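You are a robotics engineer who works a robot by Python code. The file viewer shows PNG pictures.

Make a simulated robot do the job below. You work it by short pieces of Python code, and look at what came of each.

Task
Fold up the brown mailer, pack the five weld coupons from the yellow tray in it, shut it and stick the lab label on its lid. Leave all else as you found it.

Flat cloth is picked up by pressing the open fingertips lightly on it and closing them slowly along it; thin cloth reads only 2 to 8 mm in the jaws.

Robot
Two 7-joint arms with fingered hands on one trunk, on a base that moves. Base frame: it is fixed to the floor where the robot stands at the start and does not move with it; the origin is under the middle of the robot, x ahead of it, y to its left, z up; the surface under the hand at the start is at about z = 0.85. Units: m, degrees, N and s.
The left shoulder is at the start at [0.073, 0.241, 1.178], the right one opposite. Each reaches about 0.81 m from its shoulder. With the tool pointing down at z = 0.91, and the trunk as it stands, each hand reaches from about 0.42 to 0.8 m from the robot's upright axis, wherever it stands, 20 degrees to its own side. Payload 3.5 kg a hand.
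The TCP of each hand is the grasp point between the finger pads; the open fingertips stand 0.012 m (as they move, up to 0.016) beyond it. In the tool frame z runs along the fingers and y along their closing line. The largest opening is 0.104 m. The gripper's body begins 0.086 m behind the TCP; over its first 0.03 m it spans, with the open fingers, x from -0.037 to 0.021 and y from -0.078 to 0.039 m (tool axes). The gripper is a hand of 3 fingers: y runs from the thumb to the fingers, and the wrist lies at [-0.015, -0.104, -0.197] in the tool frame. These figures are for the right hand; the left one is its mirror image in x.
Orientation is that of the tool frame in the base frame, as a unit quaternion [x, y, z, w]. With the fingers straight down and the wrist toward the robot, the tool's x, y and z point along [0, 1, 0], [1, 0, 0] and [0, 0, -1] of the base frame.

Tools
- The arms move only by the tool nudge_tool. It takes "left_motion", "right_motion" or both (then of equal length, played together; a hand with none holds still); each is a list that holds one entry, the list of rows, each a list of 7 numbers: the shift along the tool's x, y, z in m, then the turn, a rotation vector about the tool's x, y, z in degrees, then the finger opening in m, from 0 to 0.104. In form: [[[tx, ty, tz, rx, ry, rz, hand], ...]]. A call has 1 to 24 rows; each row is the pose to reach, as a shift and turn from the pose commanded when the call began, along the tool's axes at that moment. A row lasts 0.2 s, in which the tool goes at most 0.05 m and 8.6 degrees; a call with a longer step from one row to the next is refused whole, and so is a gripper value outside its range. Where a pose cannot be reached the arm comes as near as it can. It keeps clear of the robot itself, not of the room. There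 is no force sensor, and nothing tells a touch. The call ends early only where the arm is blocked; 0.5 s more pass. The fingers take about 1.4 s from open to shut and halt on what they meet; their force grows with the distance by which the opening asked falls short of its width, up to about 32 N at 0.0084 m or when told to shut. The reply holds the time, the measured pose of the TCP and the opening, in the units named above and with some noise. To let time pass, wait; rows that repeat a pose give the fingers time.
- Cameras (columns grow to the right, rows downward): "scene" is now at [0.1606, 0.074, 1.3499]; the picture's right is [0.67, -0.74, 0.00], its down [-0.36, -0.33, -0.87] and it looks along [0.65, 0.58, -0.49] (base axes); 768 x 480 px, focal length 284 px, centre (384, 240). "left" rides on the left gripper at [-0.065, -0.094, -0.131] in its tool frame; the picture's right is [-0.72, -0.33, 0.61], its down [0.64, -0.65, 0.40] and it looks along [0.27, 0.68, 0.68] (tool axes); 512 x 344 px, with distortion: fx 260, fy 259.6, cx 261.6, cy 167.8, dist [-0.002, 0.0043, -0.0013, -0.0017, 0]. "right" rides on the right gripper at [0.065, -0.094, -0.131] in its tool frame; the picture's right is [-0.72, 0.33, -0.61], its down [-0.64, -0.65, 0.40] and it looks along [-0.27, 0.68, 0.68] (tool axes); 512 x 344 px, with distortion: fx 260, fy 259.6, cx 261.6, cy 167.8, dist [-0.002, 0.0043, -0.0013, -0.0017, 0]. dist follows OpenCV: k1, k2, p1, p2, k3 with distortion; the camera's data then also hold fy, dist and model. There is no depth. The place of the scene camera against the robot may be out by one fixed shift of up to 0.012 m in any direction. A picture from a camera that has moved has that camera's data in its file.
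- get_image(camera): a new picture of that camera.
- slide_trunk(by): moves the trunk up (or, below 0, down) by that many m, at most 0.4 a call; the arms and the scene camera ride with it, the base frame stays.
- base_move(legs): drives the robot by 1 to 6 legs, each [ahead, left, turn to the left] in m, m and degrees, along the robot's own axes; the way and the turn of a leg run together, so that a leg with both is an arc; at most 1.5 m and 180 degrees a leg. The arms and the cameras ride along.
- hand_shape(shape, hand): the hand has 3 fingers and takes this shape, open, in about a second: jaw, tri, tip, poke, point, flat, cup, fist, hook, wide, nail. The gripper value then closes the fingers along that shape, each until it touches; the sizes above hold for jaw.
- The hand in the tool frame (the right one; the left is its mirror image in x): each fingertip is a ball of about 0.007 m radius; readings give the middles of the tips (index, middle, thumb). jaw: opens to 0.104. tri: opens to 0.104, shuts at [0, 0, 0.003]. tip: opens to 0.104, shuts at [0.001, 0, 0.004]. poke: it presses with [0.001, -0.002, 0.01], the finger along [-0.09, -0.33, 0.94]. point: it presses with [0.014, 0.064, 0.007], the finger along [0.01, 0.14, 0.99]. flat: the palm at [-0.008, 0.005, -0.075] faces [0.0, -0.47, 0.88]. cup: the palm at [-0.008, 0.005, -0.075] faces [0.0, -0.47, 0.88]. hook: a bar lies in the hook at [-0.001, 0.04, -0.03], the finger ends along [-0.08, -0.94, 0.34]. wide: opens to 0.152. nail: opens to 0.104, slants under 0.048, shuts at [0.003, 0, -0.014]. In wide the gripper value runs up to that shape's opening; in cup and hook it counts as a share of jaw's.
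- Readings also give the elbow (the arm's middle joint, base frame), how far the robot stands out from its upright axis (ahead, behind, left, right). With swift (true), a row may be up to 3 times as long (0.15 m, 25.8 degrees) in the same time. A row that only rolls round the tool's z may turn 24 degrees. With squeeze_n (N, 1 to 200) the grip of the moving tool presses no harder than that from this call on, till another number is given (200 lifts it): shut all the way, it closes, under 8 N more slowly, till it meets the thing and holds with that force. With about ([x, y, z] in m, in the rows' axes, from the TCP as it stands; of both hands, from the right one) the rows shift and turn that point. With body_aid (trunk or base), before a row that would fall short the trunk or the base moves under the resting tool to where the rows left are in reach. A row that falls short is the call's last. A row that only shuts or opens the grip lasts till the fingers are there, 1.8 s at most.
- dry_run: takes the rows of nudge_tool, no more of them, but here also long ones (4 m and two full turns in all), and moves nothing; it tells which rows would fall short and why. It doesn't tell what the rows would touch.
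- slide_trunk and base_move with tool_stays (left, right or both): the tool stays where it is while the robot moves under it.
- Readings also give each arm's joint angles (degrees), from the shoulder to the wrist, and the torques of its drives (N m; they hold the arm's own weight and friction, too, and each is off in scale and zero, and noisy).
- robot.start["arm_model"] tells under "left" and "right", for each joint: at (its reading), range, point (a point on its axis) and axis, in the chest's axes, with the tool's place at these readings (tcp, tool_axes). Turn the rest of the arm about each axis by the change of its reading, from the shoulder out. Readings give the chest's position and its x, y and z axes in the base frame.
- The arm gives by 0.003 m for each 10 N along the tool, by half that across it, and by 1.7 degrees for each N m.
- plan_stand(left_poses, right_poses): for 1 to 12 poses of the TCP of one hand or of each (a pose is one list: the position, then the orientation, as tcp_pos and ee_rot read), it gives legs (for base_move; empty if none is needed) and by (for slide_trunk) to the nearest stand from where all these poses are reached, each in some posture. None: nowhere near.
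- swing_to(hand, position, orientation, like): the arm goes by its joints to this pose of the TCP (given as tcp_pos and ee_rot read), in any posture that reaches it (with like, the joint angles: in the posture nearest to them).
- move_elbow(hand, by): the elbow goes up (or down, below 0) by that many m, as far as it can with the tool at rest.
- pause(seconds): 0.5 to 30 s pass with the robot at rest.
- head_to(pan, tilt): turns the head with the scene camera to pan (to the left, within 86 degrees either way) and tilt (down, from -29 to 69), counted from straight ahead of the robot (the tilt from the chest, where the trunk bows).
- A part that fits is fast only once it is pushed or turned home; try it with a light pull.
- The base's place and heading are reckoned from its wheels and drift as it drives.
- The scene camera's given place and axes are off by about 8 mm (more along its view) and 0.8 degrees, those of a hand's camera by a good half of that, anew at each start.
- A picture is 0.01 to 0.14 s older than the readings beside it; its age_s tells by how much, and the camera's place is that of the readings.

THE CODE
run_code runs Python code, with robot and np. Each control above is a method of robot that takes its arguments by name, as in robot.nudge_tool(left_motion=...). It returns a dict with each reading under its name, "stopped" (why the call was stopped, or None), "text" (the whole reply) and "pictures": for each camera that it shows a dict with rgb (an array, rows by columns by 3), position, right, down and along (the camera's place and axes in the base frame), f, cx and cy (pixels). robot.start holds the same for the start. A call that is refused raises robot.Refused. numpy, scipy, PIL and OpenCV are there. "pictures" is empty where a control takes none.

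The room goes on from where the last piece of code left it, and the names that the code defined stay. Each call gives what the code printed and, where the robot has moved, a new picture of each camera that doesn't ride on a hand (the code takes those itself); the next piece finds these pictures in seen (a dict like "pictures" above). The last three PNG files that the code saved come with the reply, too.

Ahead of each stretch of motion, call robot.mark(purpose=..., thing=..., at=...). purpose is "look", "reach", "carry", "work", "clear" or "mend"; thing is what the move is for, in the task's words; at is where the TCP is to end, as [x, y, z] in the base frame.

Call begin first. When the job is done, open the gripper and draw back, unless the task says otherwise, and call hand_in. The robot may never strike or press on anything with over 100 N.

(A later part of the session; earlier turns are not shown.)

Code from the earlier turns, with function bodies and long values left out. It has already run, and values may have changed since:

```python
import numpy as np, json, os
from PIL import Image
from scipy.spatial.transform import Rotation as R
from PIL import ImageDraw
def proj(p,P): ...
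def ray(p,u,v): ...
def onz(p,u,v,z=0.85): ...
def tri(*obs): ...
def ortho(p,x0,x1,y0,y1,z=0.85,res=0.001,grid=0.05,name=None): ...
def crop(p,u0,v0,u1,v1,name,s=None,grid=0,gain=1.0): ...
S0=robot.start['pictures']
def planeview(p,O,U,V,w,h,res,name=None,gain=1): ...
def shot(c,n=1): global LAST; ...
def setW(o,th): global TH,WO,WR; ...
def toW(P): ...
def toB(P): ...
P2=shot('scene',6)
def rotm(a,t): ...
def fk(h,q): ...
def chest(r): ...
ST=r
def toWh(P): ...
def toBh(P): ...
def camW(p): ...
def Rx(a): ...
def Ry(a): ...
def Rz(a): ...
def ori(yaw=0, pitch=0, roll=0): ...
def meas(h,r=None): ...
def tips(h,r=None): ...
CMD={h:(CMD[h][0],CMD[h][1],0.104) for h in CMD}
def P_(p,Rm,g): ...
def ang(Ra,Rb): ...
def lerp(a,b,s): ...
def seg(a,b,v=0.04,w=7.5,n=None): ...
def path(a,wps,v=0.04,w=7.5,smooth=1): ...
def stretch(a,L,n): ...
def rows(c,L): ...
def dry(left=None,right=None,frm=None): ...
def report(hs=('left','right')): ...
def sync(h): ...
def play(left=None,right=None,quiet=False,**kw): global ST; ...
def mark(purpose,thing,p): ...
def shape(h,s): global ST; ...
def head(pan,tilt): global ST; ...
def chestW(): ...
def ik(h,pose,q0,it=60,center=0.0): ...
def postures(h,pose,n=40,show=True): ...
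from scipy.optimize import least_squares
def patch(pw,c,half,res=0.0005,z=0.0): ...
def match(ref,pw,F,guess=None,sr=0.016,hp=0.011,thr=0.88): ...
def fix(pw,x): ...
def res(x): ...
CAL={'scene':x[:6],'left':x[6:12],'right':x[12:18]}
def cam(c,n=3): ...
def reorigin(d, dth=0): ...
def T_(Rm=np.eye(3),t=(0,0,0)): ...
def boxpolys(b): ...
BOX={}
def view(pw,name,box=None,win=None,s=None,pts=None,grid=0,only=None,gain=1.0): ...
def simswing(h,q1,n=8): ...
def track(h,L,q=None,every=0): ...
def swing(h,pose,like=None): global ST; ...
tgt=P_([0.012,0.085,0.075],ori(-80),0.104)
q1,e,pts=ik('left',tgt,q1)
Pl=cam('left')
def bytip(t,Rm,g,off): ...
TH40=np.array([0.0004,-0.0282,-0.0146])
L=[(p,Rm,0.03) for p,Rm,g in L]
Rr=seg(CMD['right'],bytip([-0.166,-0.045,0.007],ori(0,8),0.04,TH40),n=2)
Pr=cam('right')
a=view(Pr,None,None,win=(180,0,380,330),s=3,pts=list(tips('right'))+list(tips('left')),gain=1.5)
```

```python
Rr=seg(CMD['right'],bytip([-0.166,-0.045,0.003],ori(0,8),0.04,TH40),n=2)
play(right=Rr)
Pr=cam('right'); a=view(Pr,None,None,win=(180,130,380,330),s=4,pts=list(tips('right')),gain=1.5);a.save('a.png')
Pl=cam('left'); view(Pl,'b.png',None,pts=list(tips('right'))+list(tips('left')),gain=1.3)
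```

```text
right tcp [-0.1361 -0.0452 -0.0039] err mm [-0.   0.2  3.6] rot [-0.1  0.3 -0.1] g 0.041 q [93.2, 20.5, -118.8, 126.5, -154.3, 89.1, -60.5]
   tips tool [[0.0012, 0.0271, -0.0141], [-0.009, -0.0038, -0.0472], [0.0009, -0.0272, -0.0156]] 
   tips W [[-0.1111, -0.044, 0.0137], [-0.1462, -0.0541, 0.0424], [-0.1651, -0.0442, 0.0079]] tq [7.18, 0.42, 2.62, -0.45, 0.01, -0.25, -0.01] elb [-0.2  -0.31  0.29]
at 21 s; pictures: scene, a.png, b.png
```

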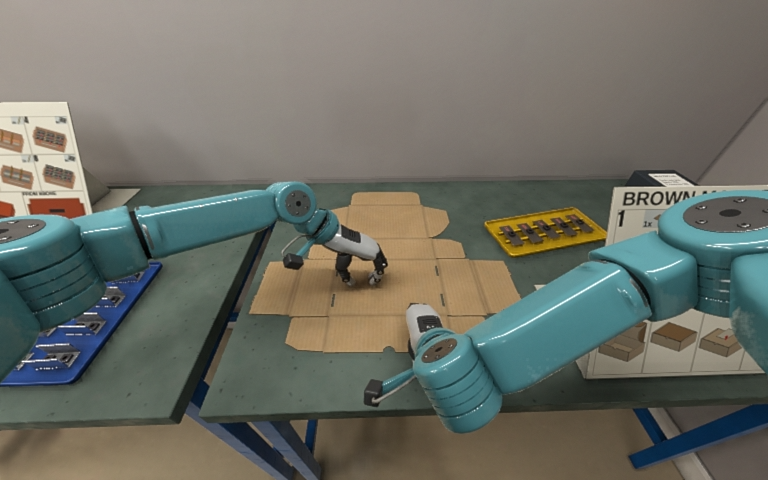

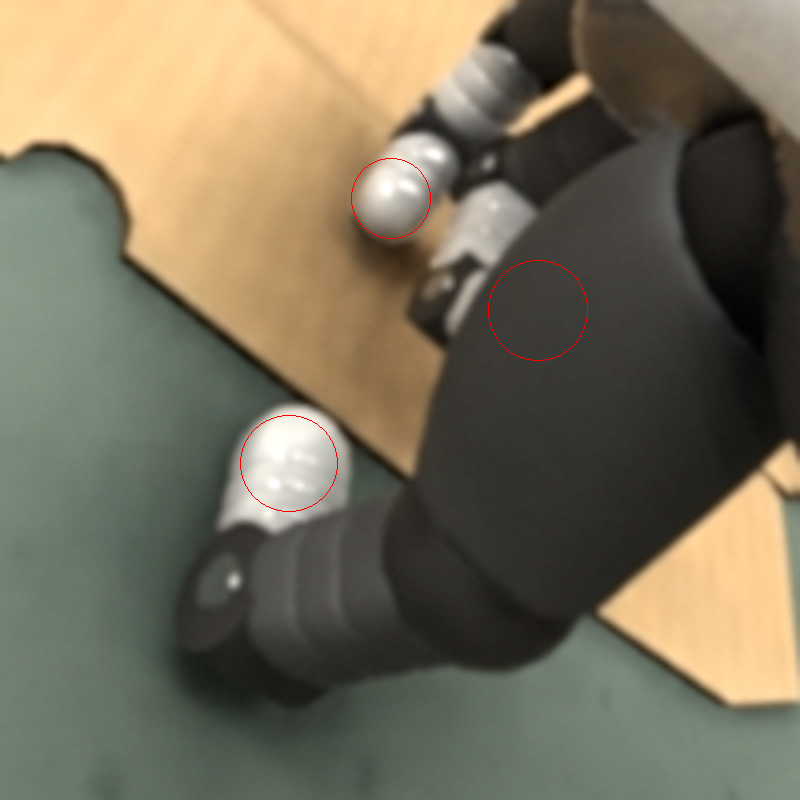

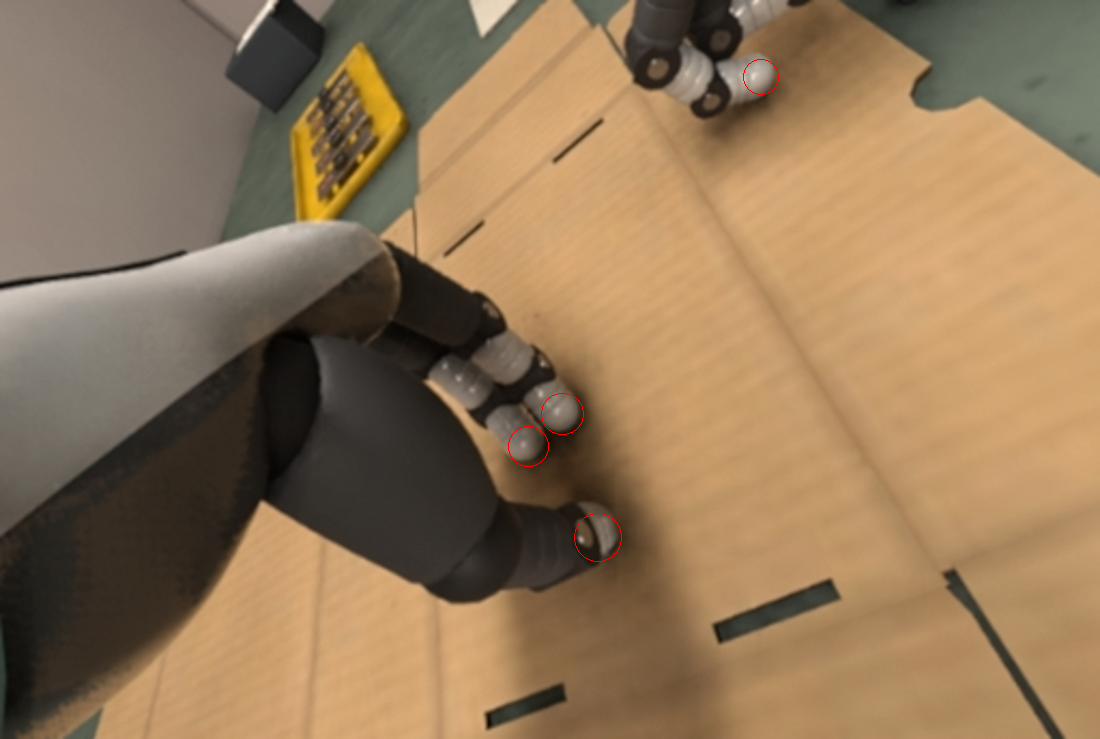

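```python
mark("work","front wall of the brown mailer",[-0.115,-0.045,0.0])
Rr=seg(CMD['right'],bytip([-0.148,-0.045,0.005],ori(0,8),0.04,TH40),n=5)
play(right=Rr); report(['left'])
Pr=cam('right'); view(Pr,'a.png',BOX,pts=list(tips('right')),gain=1.3,only=['F','e'])
Pl=cam('left'); view(Pl,'b.png',None,pts=list(tips('right'))+list(tips('left')),gain=1.3)
```

```text
right tcp [-0.1197 -0.0453 -0.002 ] err mm [-1.6  0.1  3.5] rot [0.  0.3 0.2] g 0.0414 q [94.1, 21.0, -118.3, 123.8, -153.3, 86.0, -62.5]
   tips tool [[0.0012, 0.0271, -0.0141], [-0.009, -0.0038, -0.0472], [0.0005, -0.0307, -0.0137]] 
   tips W [[-0.0947, -0.044, 0.0156], [-0.1297, -0.0544, 0.0443], [-0.1519, -0.0449, 0.0075]] tq [7.86, 0.55, 3.3, -2.59, -0.71, 0.67, 0.15] elb [-0.2  -0.31  0.29]
left tcp [0.0009 0.0555 0.0156] err mm [0.9 0.5 6.1] rot [-0.  -0.2  0.1] g 0.0303 q [86.7, 23.9, -93.1, 72.3, 105.7, -48.6, -41.3]
   tips tool [[-0.0047, 0.0217, 0.0035], [0.0109, 0.0211, 0.0041], [0.0011, -0.0225, 0.0037]] 
   tips W [[0.0001, 0.0333, 0.0121], [0.0154, 0.0366, 0.0116], [-0.0019, 0.0778, 0.0119]] tq [10.26, 0.3, 1.95, 0.13, -0.16, -0.46, 0.07] elb [-0.2   0.35  0.27]
at 23 s; pictures: scene, a.png, b.png
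```

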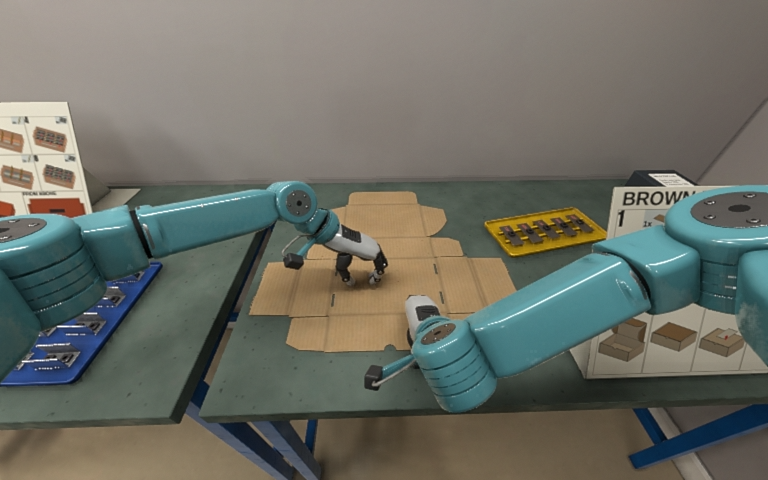

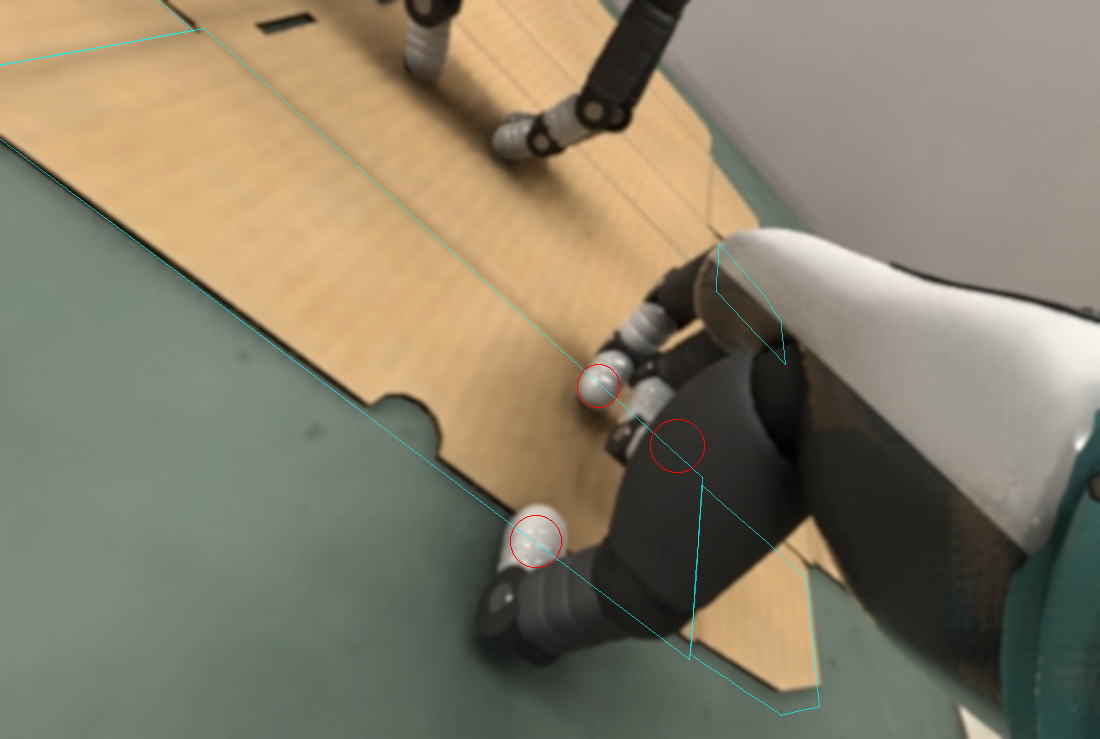

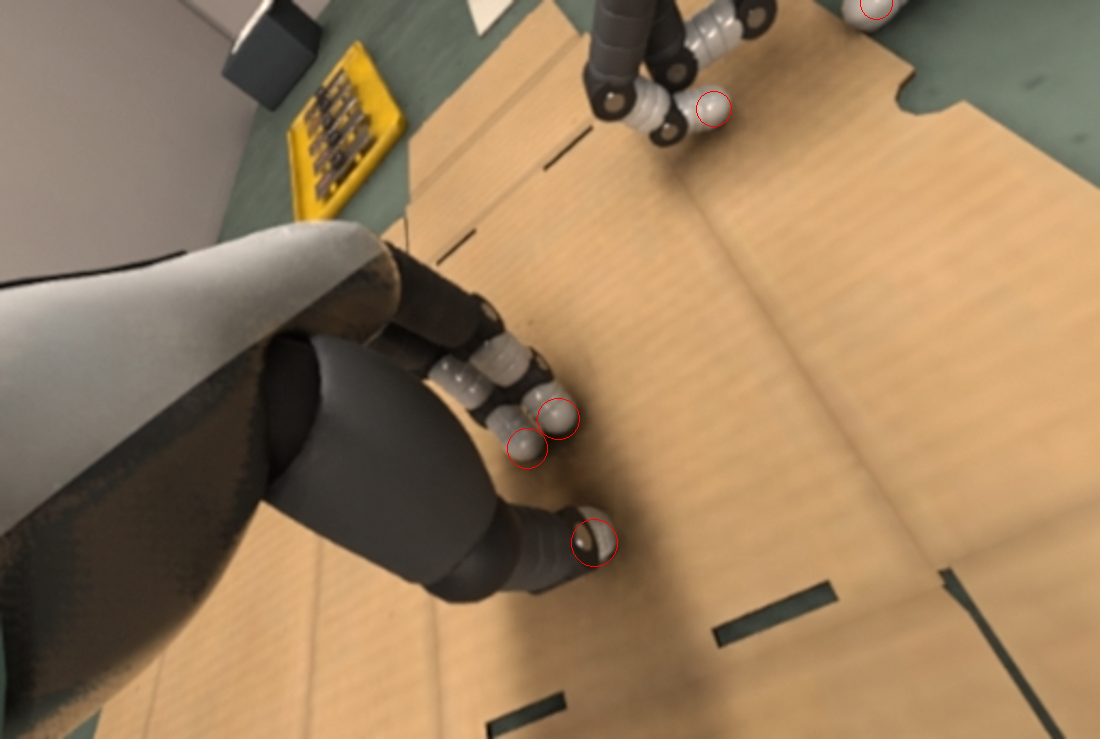

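```python
Rr=seg(CMD['right'],bytip([-0.1465,-0.045,0.022],ori(0,8),0.04,TH40),n=5)
play(right=Rr); report(['left'])
Pr=cam('right'); view(Pr,'a.png',BOX,pts=list(tips('right')),gain=1.3,only=['F','e'])
Pl=cam('left'); view(Pl,'b.png',None,pts=list(tips('right'))+list(tips('left')),gain=1.3)
```

```text
right tcp [-0.1144 -0.0463  0.0119] err mm [ 2.1 -0.9  0.4] rot [-0.1 -0.1  0. ] g 0.0408 q [95.8, 21.5, -117.1, 124.7, -151.8, 86.5, -63.3]
   tips tool [[0.0012, 0.0271, -0.0141], [-0.009, -0.0038, -0.0472], [0.0027, -0.0277, -0.0153]] 
   tips W [[-0.0895, -0.0451, 0.0297], [-0.1248, -0.0552, 0.0581], [-0.144, -0.0436, 0.0232]] tq [8.32, -0.11, 5.0, 0.95, -0.52, 0.29, 0.07] elb [-0.2  -0.31  0.3 ]
left tcp [0.0015 0.0548 0.0152] err mm [ 1.5 -0.2  5.7] rot [-0.  -0.2 -0.1] g 0.0311 q [86.8, 23.9, -93.2, 72.2, 105.7, -48.7, -41.3]
   tips tool [[-0.0056, 0.0224, 0.0038], [0.0109, 0.0211, 0.0041], [0.0001, -0.0236, 0.0027]] 
   tips W [[-0.0001, 0.0318, 0.0114], [0.0159, 0.0359, 0.0112], [-0.0024, 0.0781, 0.0125]] tq [9.36, 1.02, 2.05, 0.65, 0.03, -0.49, 0.08] elb [-0.2   0.35  0.26]
at 24 s; pictures: scene, a.png, b.png
```

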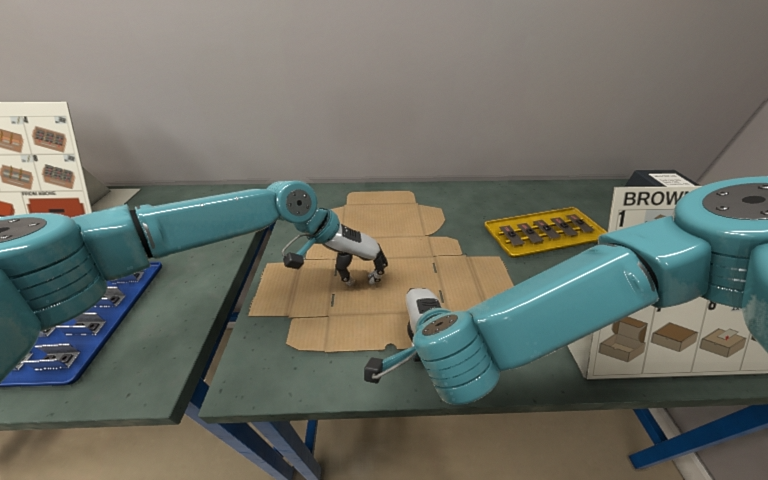

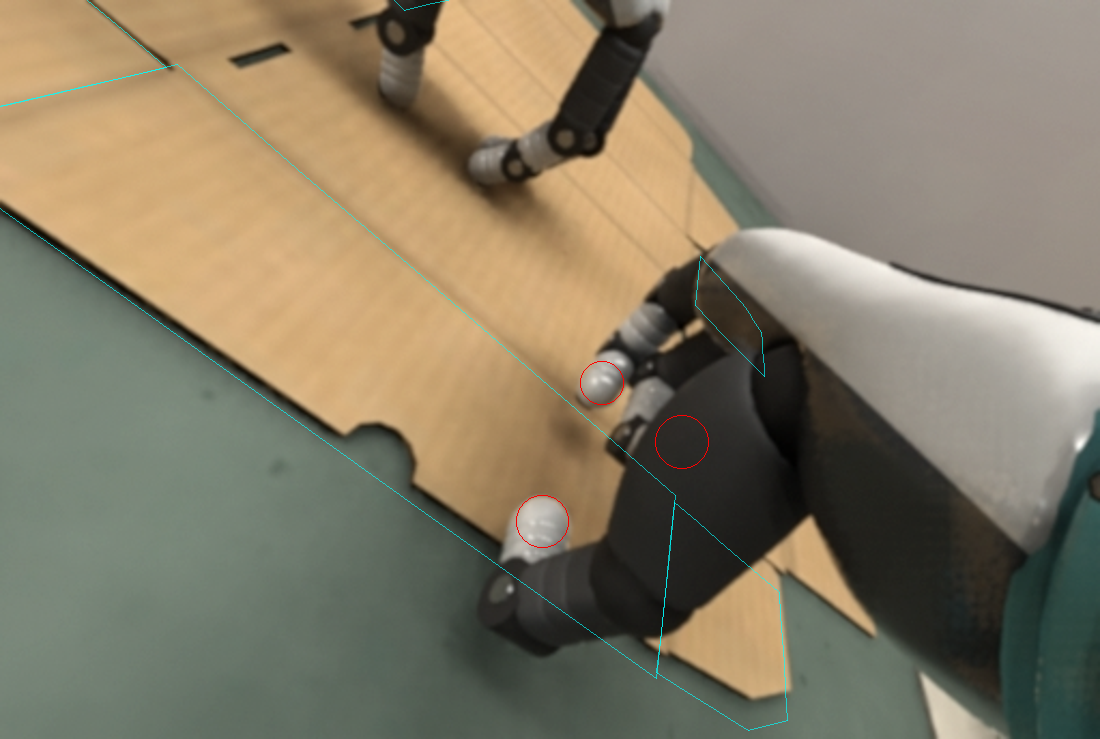

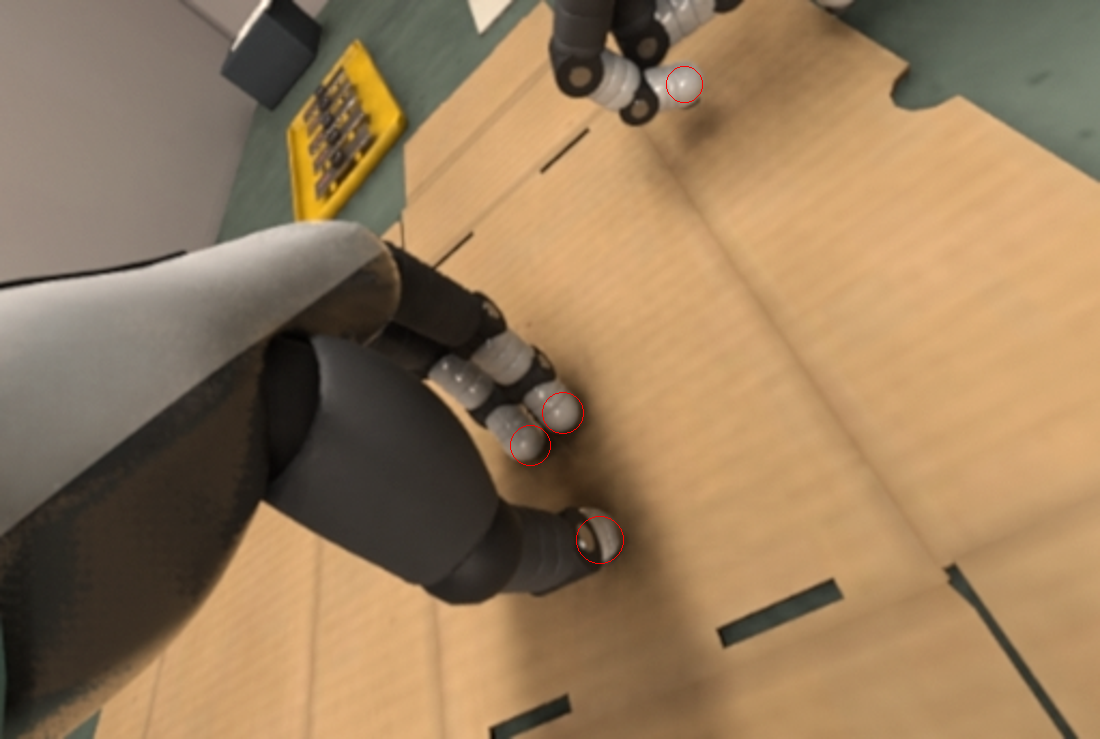

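```python
def intool(pw,h):
    p,Rm,g=meas(h); q=dict(pw); q['position']=Rm.T@(pw['position']-p)
    for k in('right','down','along'): q[k]=Rm.T@pw[k]
    return q
Pl=cam('left',8); Pr=cam('right',8)
ql=intool(Pl,'right'); qr=intool(Pr,'right')
def sideview(q,xp,name,y0=-0.07,y1=0.07,z0=-0.06,z1=0.015,res=0.00012,gain=1.6):
    im=planeview(q,np.array([xp,y0,z0]),np.array([0,1.,0]),np.array([0,0,1.]),y1-y0,z1-z0,res,None,gain)
    d=ImageDraw.Draw(im,'RGBA')
    for y in np.arange(y0,y1,0.01): d.line([((y-y0)/res,0),((y-y0)/res,im.height)],fill=(0,255,255,60)); d.text(((y-y0)/res+2,2),f'{y:.2f}',fill='yellow')
    for z in np.arange(z0,z1,0.01): d.line([(0,(z-z0)/res),(im.width,(z-z0)/res)],fill=(0,255,255,60)); d.text((2,(z-z0)/res+2),f'{z:.2f}',fill='yellow')
    im.save(name)
sideview(ql,0.003,'a.png'); sideview(qr,0.005,'b.png')
print(ql['position'],qr['position'])
crop(S0['scene'],630,170,720,300,'c.png',gain=1.6,s=6)
```

```text
[ 0.18295578  0.05200945 -0.1293685 ] [ 0.06499286 -0.09718056 -0.13402345]
at 24 s; pictures: a.png, b.png, c.png
```

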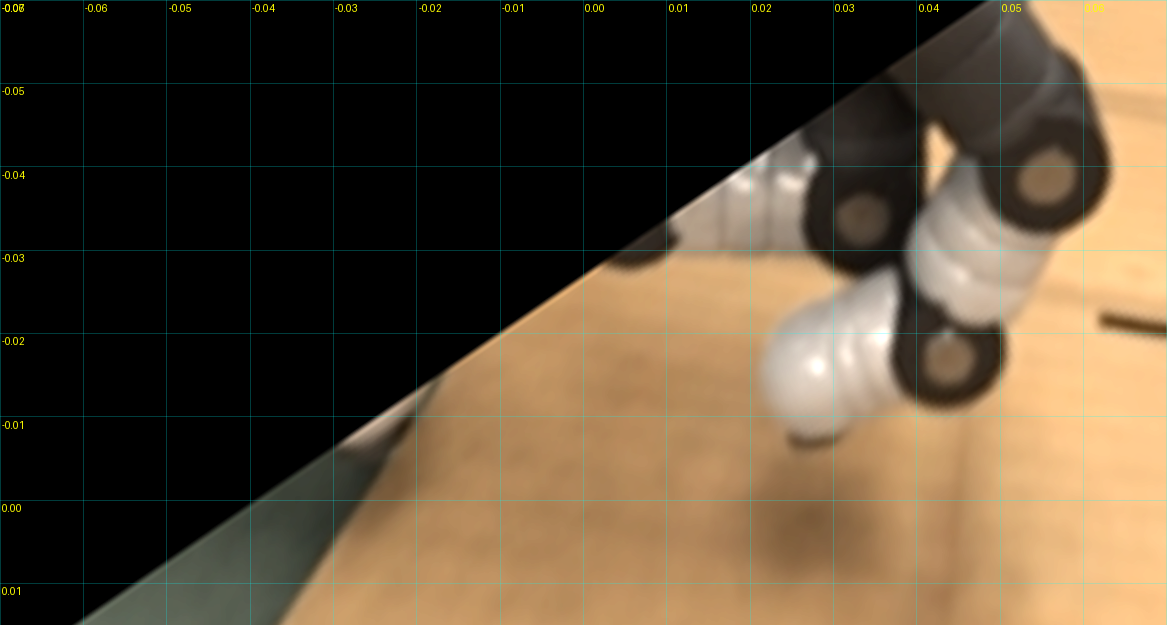

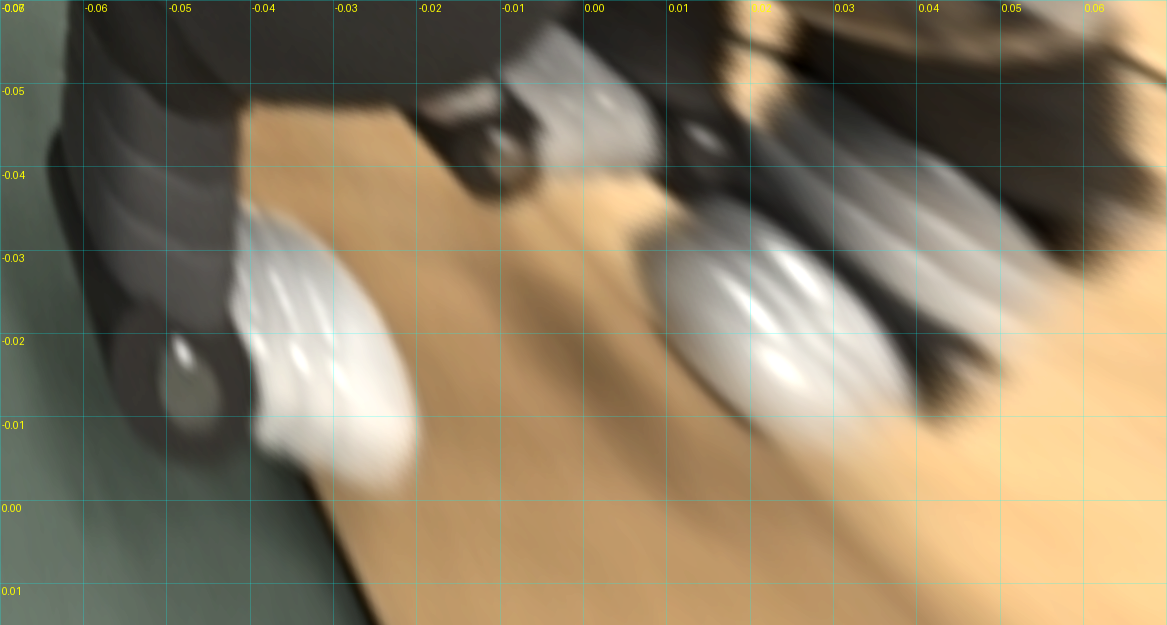

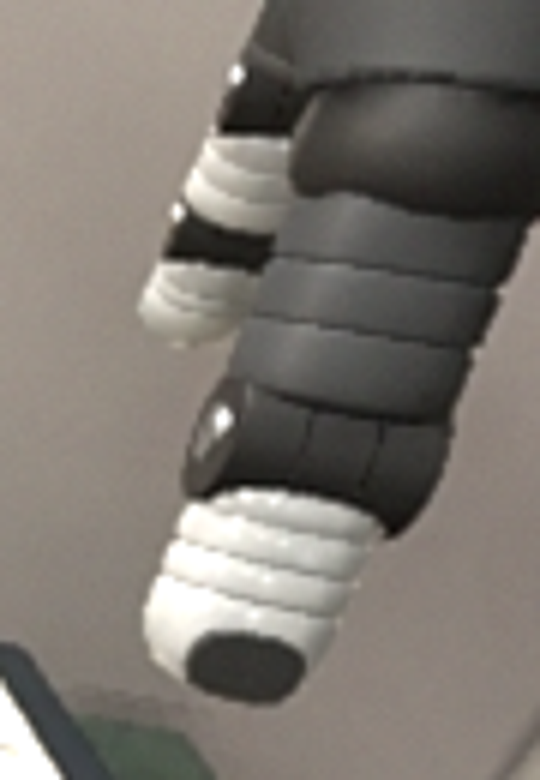

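```python
REF=fix(camW(P2),CAL['scene'])
def flatpose(pw,feats,g0=None):
    # rigid 2D fit of flat features against the first picture
    g0=g0 or BOX
    M=Rz(g0.get('yaw',0)); t=np.array([g0.get('x',0),g0.get('y',0),0])
    q=dict(pw); q['position']=M.T@(pw['position']-t)
    for k in('right','down','along'): q[k]=M.T@pw[k]
    o=match(REF,q,feats,sr=0.012,hp=0.010,thr=0.85)
    A=np.array([feats[i] for i in o]); D=np.array([o[i][1] for i in o])
    f=lambda x:((A@Rz(x[2])[:2,:2].T+x[:2])-(A+D)).ravel()
    s=least_squares(f,[0,0,0],loss='cauchy',f_scale=0.0007); x=s.x
    print('n',len(o),'res mm',np.round(np.linalg.norm(s.fun.reshape(-1,2),axis=1)*1000,1))
    tt=t+M@np.array([x[0],x[1],0]); return dict(x=round(tt[0],4),y=round(tt[1],4),yaw=round(g0.get('yaw',0)+x[2],2))
FB=np.array([(sx*x,sy*y) for sy in(1,-1) for sx,x,y in[(1,.0548,.11),(1,.0243,.11),(-1,.0548,.11),(-1,.0243,.11),(-1,.075,.187),(1,.076,.187),(-1,.069,.267),(1,.069,.267),(-1,.13,.183),(1,.13,.183),(1,.149,.115),(1,.265,.169),(-1,.147,.115)]]+[(-.141,0)])
Ps=cam('scene',4)
b=flatpose(Ps,FB,dict(yaw=2.5,x=0.002)); print(b); BOX.update(b)
print(flatpose(Pl,FB)); print(flatpose(Pr,FB))
view(Ps,'a.png',BOX,win=(240,180,540,360));
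```

```text
n 16 res mm [0.2 0.1 0.2 0.2 0.6 9.  0.2 0.2 0.3 0.  0.3 0.1 0.2 0.7 0.2 0.3]
{'x': np.float64(0.0048), 'y': np.float64(0.0021), 'yaw': np.float64(2.02)}
n 7 res mm [4.9 0.7 0.8 1.2 2.9 4.  3.6]
{'x': np.float64(0.005), 'y': np.float64(-0.004), 'yaw': np.float64(2.26)}
n 7 res mm [0.  0.5 3.1 1.1 2.4 6.1 0.8]
{'x': np.float64(0.0046), 'y': np.float64(0.0013), 'yaw': np.float64(2.03)}
at 24 s; pictures: a.png
```

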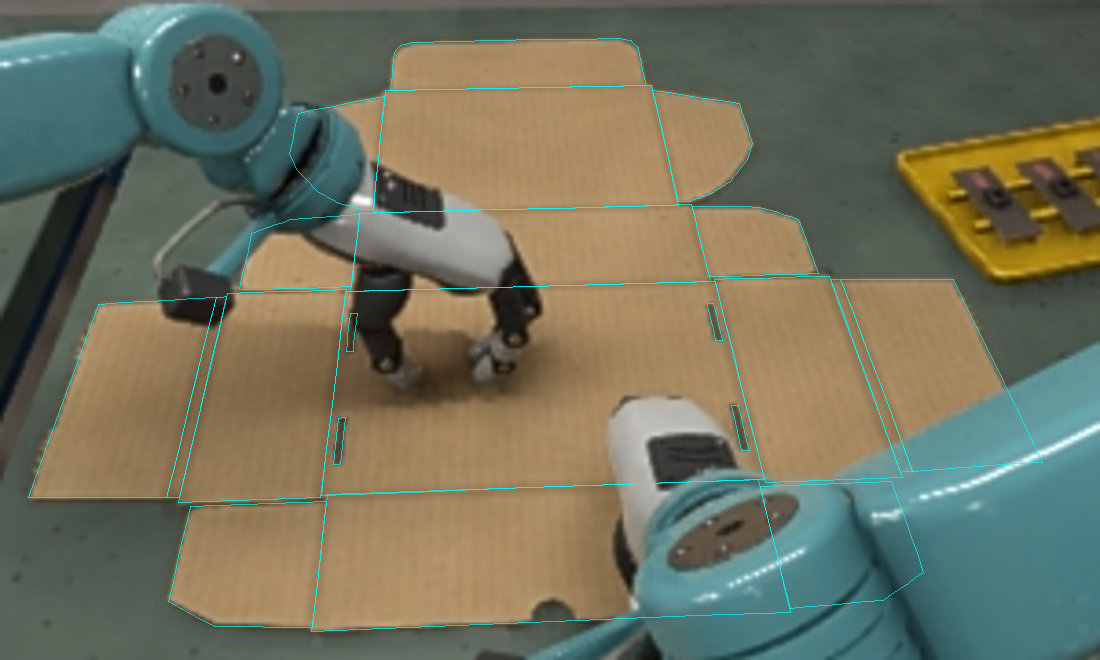

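```python
mark("mend","front wall of the brown mailer",[-0.118,0.025,0.0])
o=ori(2,2.5)
Rr=path(CMD['right'],[bytip([-0.158,0.025,0.016],o,0.04,TH40)],v=0.025,smooth=0)
Rr+=seg(Rr[-1],bytip([-0.158,0.025,0.0045],o,0.04,TH40),n=3)
Rr+=seg(Rr[-1],bytip([-0.147,0.025,0.0045],o,0.04,TH40),n=4)
play(right=Rr)
def both(tag=''):
    global Pl,Pr
    Pl=cam('left',4); Pr=cam('right',4)
    t=tips('right')[2]
    ims=[]
    for pw in(Pl,Pr):
        u,v=proj(pw,t); u=int(np.clip(u,60,452)); v=int(np.clip(v,60,284))
        ims.append(view(pw,None,None,win=(u-60,v-60,u+60,v+60),s=5,pts=[t],gain=1.5))
    im=Image.new('RGB',(1200,600)); im.paste(ims[0],(0,0)); im.paste(ims[1],(600,0)); im.save('a.png')
both()
print(flatpose(cam('scene'),FB))
```

```text
right tcp [-0.1211  0.0261 -0.0047] err mm [-2.9  0.4  4.2] rot [ 0.2 -0.3  0.4] g 0.0392 q [92.6, 9.6, -112.8, 112.4, -143.8, 83.5, -67.1]
   tips tool [[0.0014, 0.0251, -0.0134], [-0.009, -0.0038, -0.0472], [0.0009, -0.0295, -0.0151]] 
   tips W [[-0.0968, 0.0284, 0.0099], [-0.1268, 0.0166, 0.0422], [-0.1513, 0.0256, 0.009]] tq [8.45, 1.68, 3.5, -2.83, -0.82, 0.51, 0.15] elb [-0.19 -0.25  0.29]
n 14 res mm [0.1 0.1 0.5 0.2 0.3 9.8 0.3 0.6 1.  0.1 0.9 0.5 1.1 0.1]
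{'x': np.float64(0.0059), 'y': np.float64(0.0023), 'yaw': np.float64(2.12)}
at 27 s; pictures: scene, a.png
```

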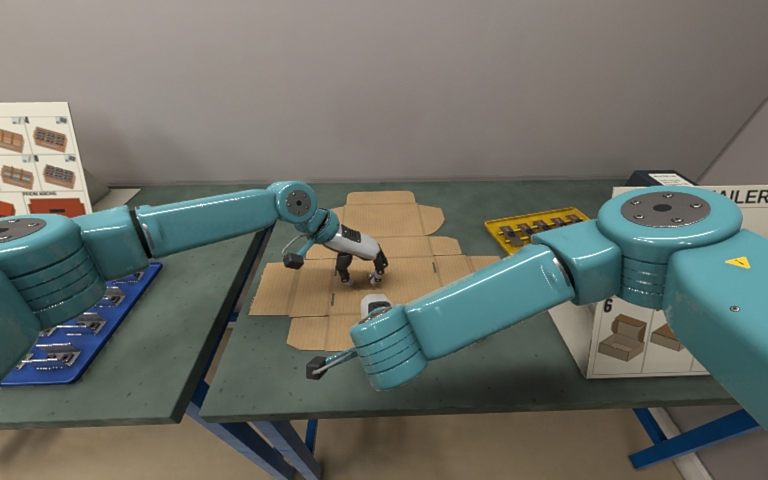

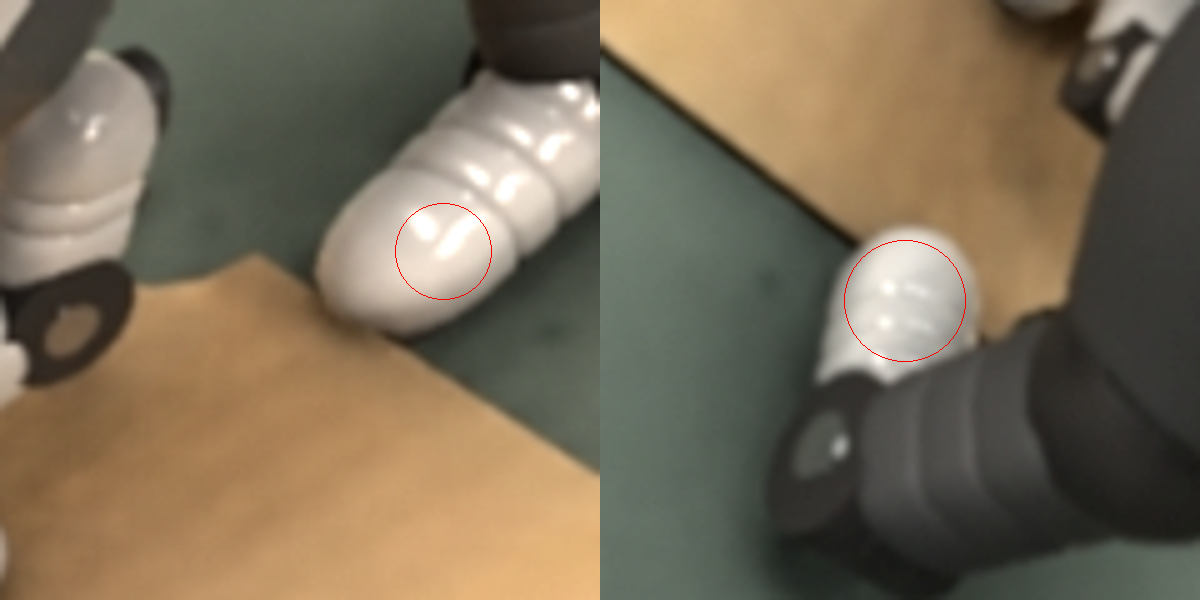

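```python
mark("work","front wall of the brown mailer",[-0.118,0.025,0.003])
Rr=seg(CMD['right'],bytip([-0.1465,0.025,0.0125],ori(2,6),0.04,TH40),n=4)
play(right=Rr)
both()
print(flatpose(cam('scene'),FB))
view(Pr,'b.png',None,gain=1.3)
```

```text
right tcp [-0.1154  0.0259  0.0015] err mm [1.5 0.2 0.6] rot [-0.1 -0.2 -0. ] g 0.0334 q [93.0, 9.1, -113.6, 113.9, -146.8, 86.1, -65.0]
   tips tool [[0.0019, 0.0207, -0.0147], [-0.0086, -0.0042, -0.0489], [0.0013, -0.0191, -0.0172]] 
   tips W [[-0.0965, 0.0284, 0.0183], [-0.1245, 0.0171, 0.0497], [-0.1363, 0.0265, 0.0165]] tq [9.24, -0.46, 5.12, 0.64, -0.4, 0.3, 0.06] elb [-0.18 -0.25  0.29]
n 15 res mm [ 0.7  0.2  0.1  0.1  0.5 12.5  0.5  0.3  0.3  1.   0.5  0.3  0.4  1.2
  0.1]
{'x': np.float64(0.0113), 'y': np.float64(0.002), 'yaw': np.float64(2.84)}
at 28 s; pictures: scene, a.png, b.png
```

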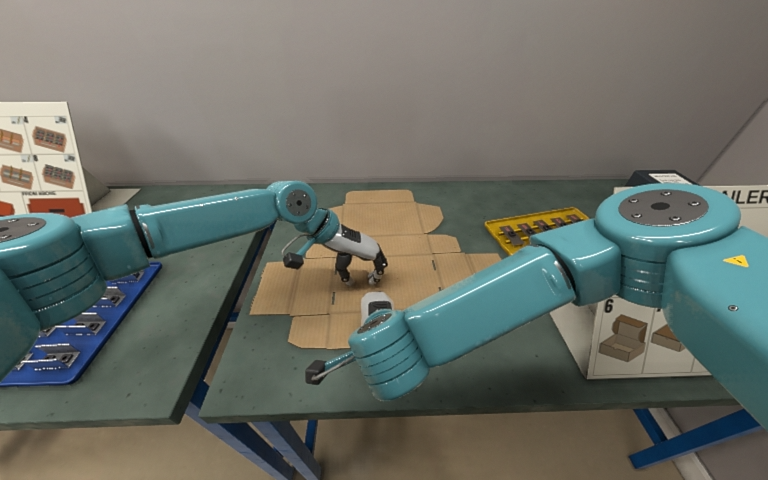

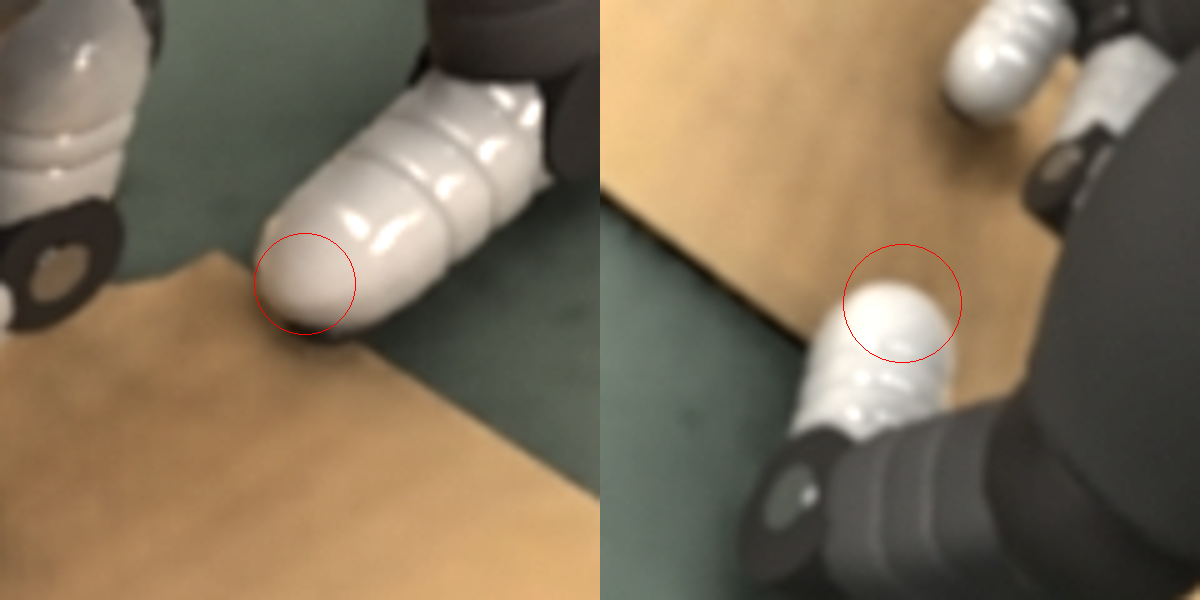

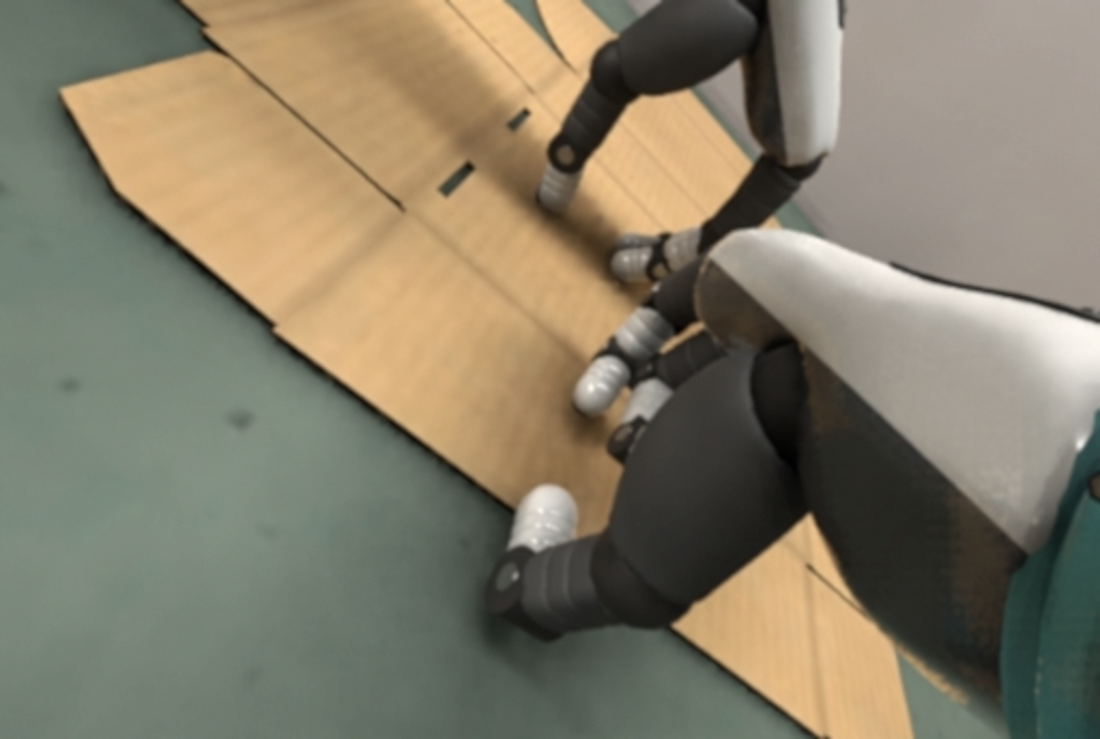

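```python
mark("reach","base of the brown mailer",[-0.01,-0.025,0.012])
Rr=path(CMD['right'],[P_([-0.105,0.0,0.04],ori(2,3),0.04),P_([-0.04,-0.045,0.055],ori(3,-1),0.06)],v=0.03)
play(right=Rr,quiet=True)
shape('right','jaw'); report(['right'])
# bench edge from the first scene picture
im=ortho(REF,-0.30,-0.15,-0.45,0.40,z=0.0,res=0.0006,name='a.png',grid=0.05)
a=np.array(ortho(REF,-0.30,-0.15,-0.45,0.40,z=0.0,res=0.0006,grid=0)).astype(float)
for y in(0.25,0.15,0,-0.15,-0.3):
    c=int((0.40-y)/0.0006); col=a[:,c-8:c+8,1].mean(1); k=np.argmin(np.gradient(col)[100:190])+100; print(y,round(-0.15-k*0.0006,4))
Ps=cam('scene'); b=flatpose(Ps,FB,dict(x=0.011,y=0.002,yaw=2.8)); print(b); BOX.update(b)
```

```text
right tcp [-0.04   -0.0465  0.0544] err mm [ 0.  -1.5 -0.6] rot [0.2 0.1 0.3] g 0.0939 q [102.1, 24.6, -108.4, 108.2, -130.0, 70.2, -87.6]
   tips tool [[0.0063, 0.0574, 0.0028], [-0.0108, 0.0509, 0.004], [0.001, -0.0593, 0.0019]] 
   tips W [[0.0169, -0.0369, 0.0505], [0.0114, -0.0543, 0.0494], [-0.0993, -0.0488, 0.0537]] tq [9.87, 0.31, 5.94, -0.06, -0.42, -0.07, 0.14] elb [-0.2  -0.33  0.34]
0.25 -0.2436
0.15 -0.24
0 -0.2364
-0.15 -0.2334
-0.3 -0.2298
n 14 res mm [ 0.7  0.1  0.2  0.1  0.5 12.4  0.3  0.2  0.2  0.3  0.8  0.8  0.5  0.1]
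{'x': np.float64(0.0113), 'y': np.float64(0.002), 'yaw': np.float64(2.89)}
at 31 s; pictures: scene, a.png
```

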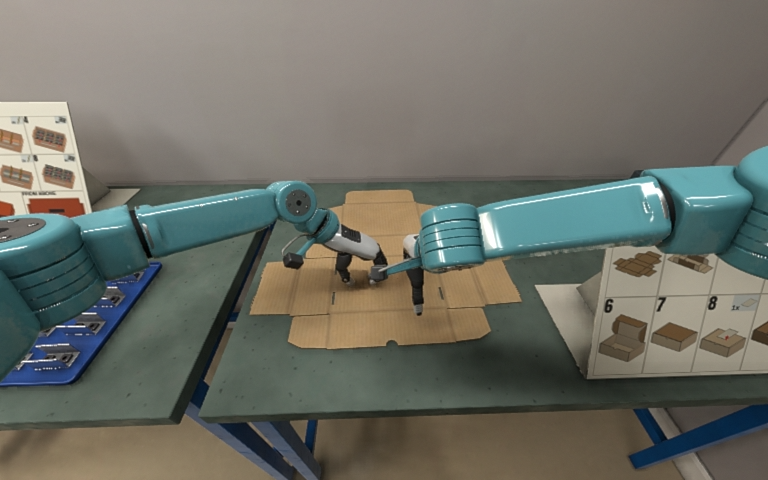

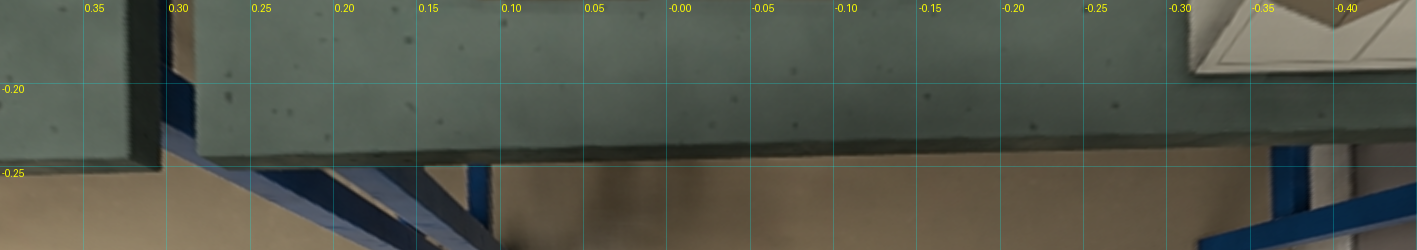

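```python
mark("reach","base of the brown mailer",[-0.006,-0.003,0.012])
L=path(CMD['left'],[P_([0.005,0.08,0.045],ori(-80),0.05),P_([0.04,0.30,0.08],ori(-90,5),0.09)],v=0.035)
Rr=seg(CMD['right'],P_([-0.025,-0.04,0.05],ori(3,-1.5),0.06),n=3)
Rr+=path(Rr[-1],[P_([-0.006,-0.003,0.03],ori(3,-1.5),0.06)],v=0.014)
Rr+=seg(Rr[-1],P_([-0.006,-0.003,0.0115],ori(3,-1.5),0.06),n=3)
Rr=[(p,Rm,0.06) for p,Rm,g in Rr]
print(len(L),len(Rr))
play(left=L,right=Rr)
shape('left','flat'); report()
```

```text
9 10
left tcp [0.0403 0.3005 0.08  ] err mm [ 0.3  0.5 -0. ] rot [-0.  -0.1  0. ] g 0.0923 q [88.2, 35.6, -78.7, 38.5, 123.0, -85.7, -90.3]
   tips tool [[-0.0055, 0.0521, 0.0043], [0.0109, 0.0519, 0.0047], [-0.0001, -0.0531, 0.0033]] 
   tips W [[0.0348, 0.2482, 0.0803], [0.0512, 0.2484, 0.0799], [0.0402, 0.3531, 0.0721]] tq [14.5, 1.3, 3.59, 0.26, 0.49, -0.15, 0.02] elb [-0.22  0.41  0.29]
right tcp [-0.0046 -0.0034  0.0152] err mm [ 1.4 -0.4  3.7] rot [ 0.1 -0.6  0.1] g 0.0597 q [96.3, 14.3, -109.0, 91.8, -131.6, 65.4, -90.1]
   tips tool [[0.0065, 0.0365, 0.0037], [-0.011, 0.0367, 0.0043], [-0.0003, -0.0376, 0.0032]] 
   tips W [[0.0315, 0.0051, 0.0109], [0.0326, -0.0124, 0.0103], [-0.0421, -0.0058, 0.0126]] tq [7.85, -0.33, 3.27, 0.66, 0.42, -0.27, 0.12] elb [-0.19 -0.27  0.31]
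left tcp [0.0401 0.3006 0.0799] err mm [ 0.1  0.6 -0.1] rot [-0.  -0.1  0. ] g 0.0001 q [88.2, 35.7, -78.7, 38.6, 122.9, -85.7, -90.2]
   tips tool [[-0.0104, 0.0959, -0.0238], [0.011, 0.1008, -0.0139], [-0.0489, 0.0509, -0.0451]] 
   tips W [[0.0297, 0.2071, 0.112], [0.0511, 0.2014, 0.1026], [-0.0089, 0.2538, 0.1292]] tq [15.17, 1.08, 3.64, 0.36, 0.63, -0.08, 0.03] elb [-0.22  0.41  0.29]
right tcp [-0.0047 -0.0037  0.0152] err mm [ 1.3 -0.7  3.7] rot [ 0.  -0.7  0.1] g 0.0597 q [96.4, 14.3, -109.0, 91.7, -131.5, 65.5, -90.1]
   tips tool [[0.0065, 0.0365, 0.0037], [-0.011, 0.0367, 0.0043], [-0.0003, -0.0376, 0.0032]] 
   tips W [[0.0314, 0.0048, 0.011], [0.0325, -0.0127, 0.0104], [-0.0422, -0.006, 0.0125]] tq [7.86, -0.58, 2.94, 0.04, 0.38, -0.45, 0.09] elb [-0.19 -0.27  0.31]
at 36 s; pictures: scene
```

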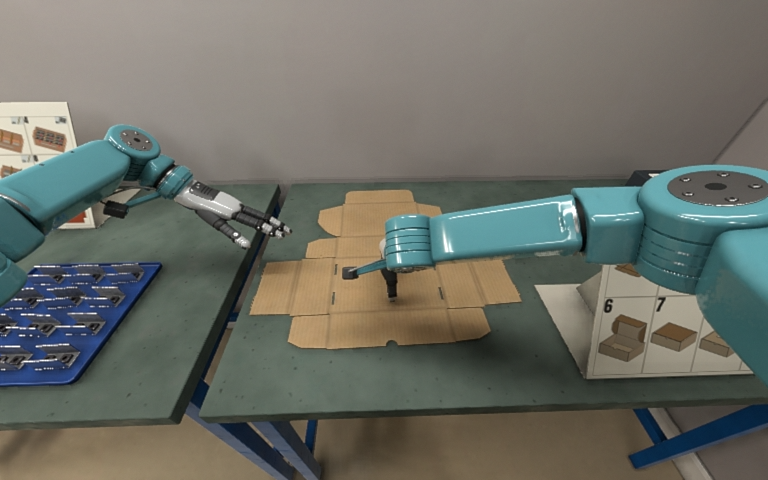

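```python
mark("carry","brown mailer",[-0.225,-0.003,0.012])
Rr=seg(CMD['right'],P_([-0.066,-0.005,0.0115],ori(1.5,-1.5),0.06),n=5)
play(right=Rr)
Ps=cam('scene'); b=flatpose(Ps,FB,dict(x=-0.046,y=0.0,yaw=1.8)); print(b); BOX.update(b)
view(Ps,'a.png',BOX,win=(220,180,560,400));
```

```text
right tcp [-0.0635 -0.0054  0.0153] err mm [ 2.5 -0.4  3.8] rot [-0.2 -0.8  0.1] g 0.0586 q [96.4, 16.2, -109.9, 105.9, -135.8, 74.5, -79.0]
   tips tool [[0.0058, 0.0384, 0.004], [-0.0107, 0.0328, 0.0027], [-0.0003, -0.0376, 0.0032]] 
   tips W [[-0.0253, 0.0014, 0.0108], [-0.0304, -0.0152, 0.0122], [-0.1011, -0.0068, 0.0126]] tq [7.5, 0.52, 3.66, 0.73, 0.49, -0.18, -0.13] elb [-0.19 -0.28  0.31]
Traceback (most recent call last):
  File "code28", line 5, in <module>
    Ps=cam('scene'); b=flatpose(Ps,FB,dict(x=-0.046,y=0.0,yaw=1.8)); print(b); BOX.update(b)
                       ~~~~~~~~^^^^^^^^^^^^^^^^^^^^^^^^^^^^^^^^^^^^
  File "code23", line 12, in flatpose
    s=least_squares(f,[0,0,0],loss='cauchy',f_scale=0.0007); x=s.x
  File "code23", line 11, in <lambda>
    f=lambda x:((A@Rz(x[2])[:2,:2].T+x[:2])-(A+D)).ravel()
                 ~^~~~~~~~~~~~~~~~~~
ValueError: matmul: Input operand 1 has a mismatch in its core dimension 0, with gufunc signature (n?,k),(k,m?)->(n?,m?) (size 2 is different from 0)
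at 37 s; pictures: scene
```

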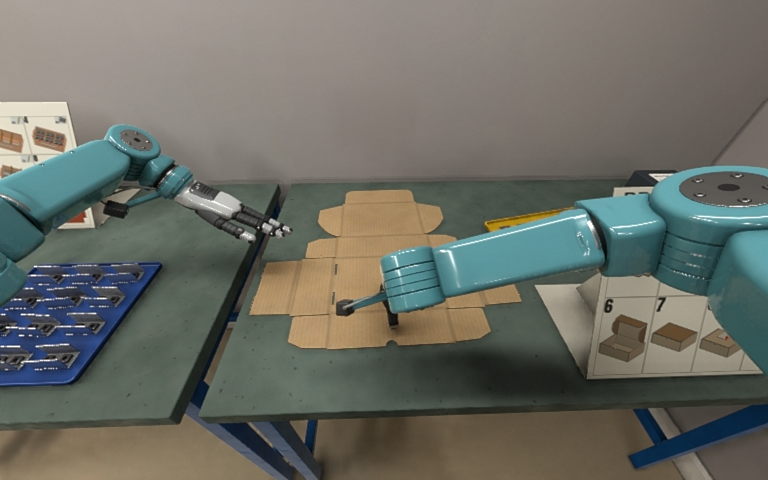

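```python
mark("mend","base of the brown mailer",[0.02,0.10,0.0])
FM={'left':np.array([0.011,0.101,-0.014]),'right':np.array([-0.011,0.101,-0.014])}
Rr=path(CMD['right'],[P_([-0.075,-0.015,0.04],ori(2,0),0.07),P_([-0.15,-0.05,0.05],ori(2,0),0.09)],v=0.03)
L=path(CMD['left'],[bytip([0.025,0.02,0.04],ori(-90,0),0.104,FM['left'])],v=0.025)
Rr=stretch(CMD['right'],Rr,6)
play(left=L,right=Rr,quiet=True)
shape('right','flat'); report()
Ps=cam('scene'); b=flatpose(Ps,FB,dict(x=0.011,y=0.002,yaw=2.8)); print(b); BOX.update(b)
view(Ps,'a.png',BOX,win=(220,180,560,400),pts=tips('left'));
```

```text
left tcp [0.0146 0.1218 0.0256] err mm [ 0.6  0.8 -0.4] rot [-0.2  0.2  0.1] g 0.0001 q [85.5, 27.6, -87.4, 63.5, 114.6, -62.0, -64.0]
   tips tool [[-0.0119, 0.0963, -0.0234], [0.0105, 0.1031, -0.0162], [-0.04, 0.0565, -0.0473]] 
   tips W [[0.0029, 0.0255, 0.0494], [0.0253, 0.0187, 0.0421], [-0.0252, 0.0654, 0.0732]] tq [14.7, 1.17, 5.2, 0.3, 0.44, 0.18, 0.02] elb [-0.21  0.37  0.27]
right tcp [-0.1501 -0.0516  0.0494] err mm [-0.1 -1.6 -0.6] rot [0.  0.  0.3] g 0.0959 q [100.4, 25.8, -110.2, 131.6, -137.5, 86.0, -69.1]
   tips tool [[0.0117, 0.0952, -0.0243], [-0.0103, 0.1005, -0.0139], [0.0495, 0.0507, -0.0439]] 
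   tips W [[-0.0554, -0.0361, 0.0737], [-0.0493, -0.0579, 0.0633], [-0.1014, -0.0001, 0.0933]] tq [8.2, 0.52, 5.38, 0.43, -0.57, 0.25, 0.19] elb [-0.2  -0.34  0.33]
n 17 res mm [0.7 0.2 0.2 0.1 0.2 0.2 0.2 0.5 0.6 0.1 0.3 0.1 0.2 0.2 1.1 0.2 0.2]
{'x': np.float64(0.011), 'y': np.float64(0.0021), 'yaw': np.float64(2.86)}
at 40 s; pictures: scene, a.png
```

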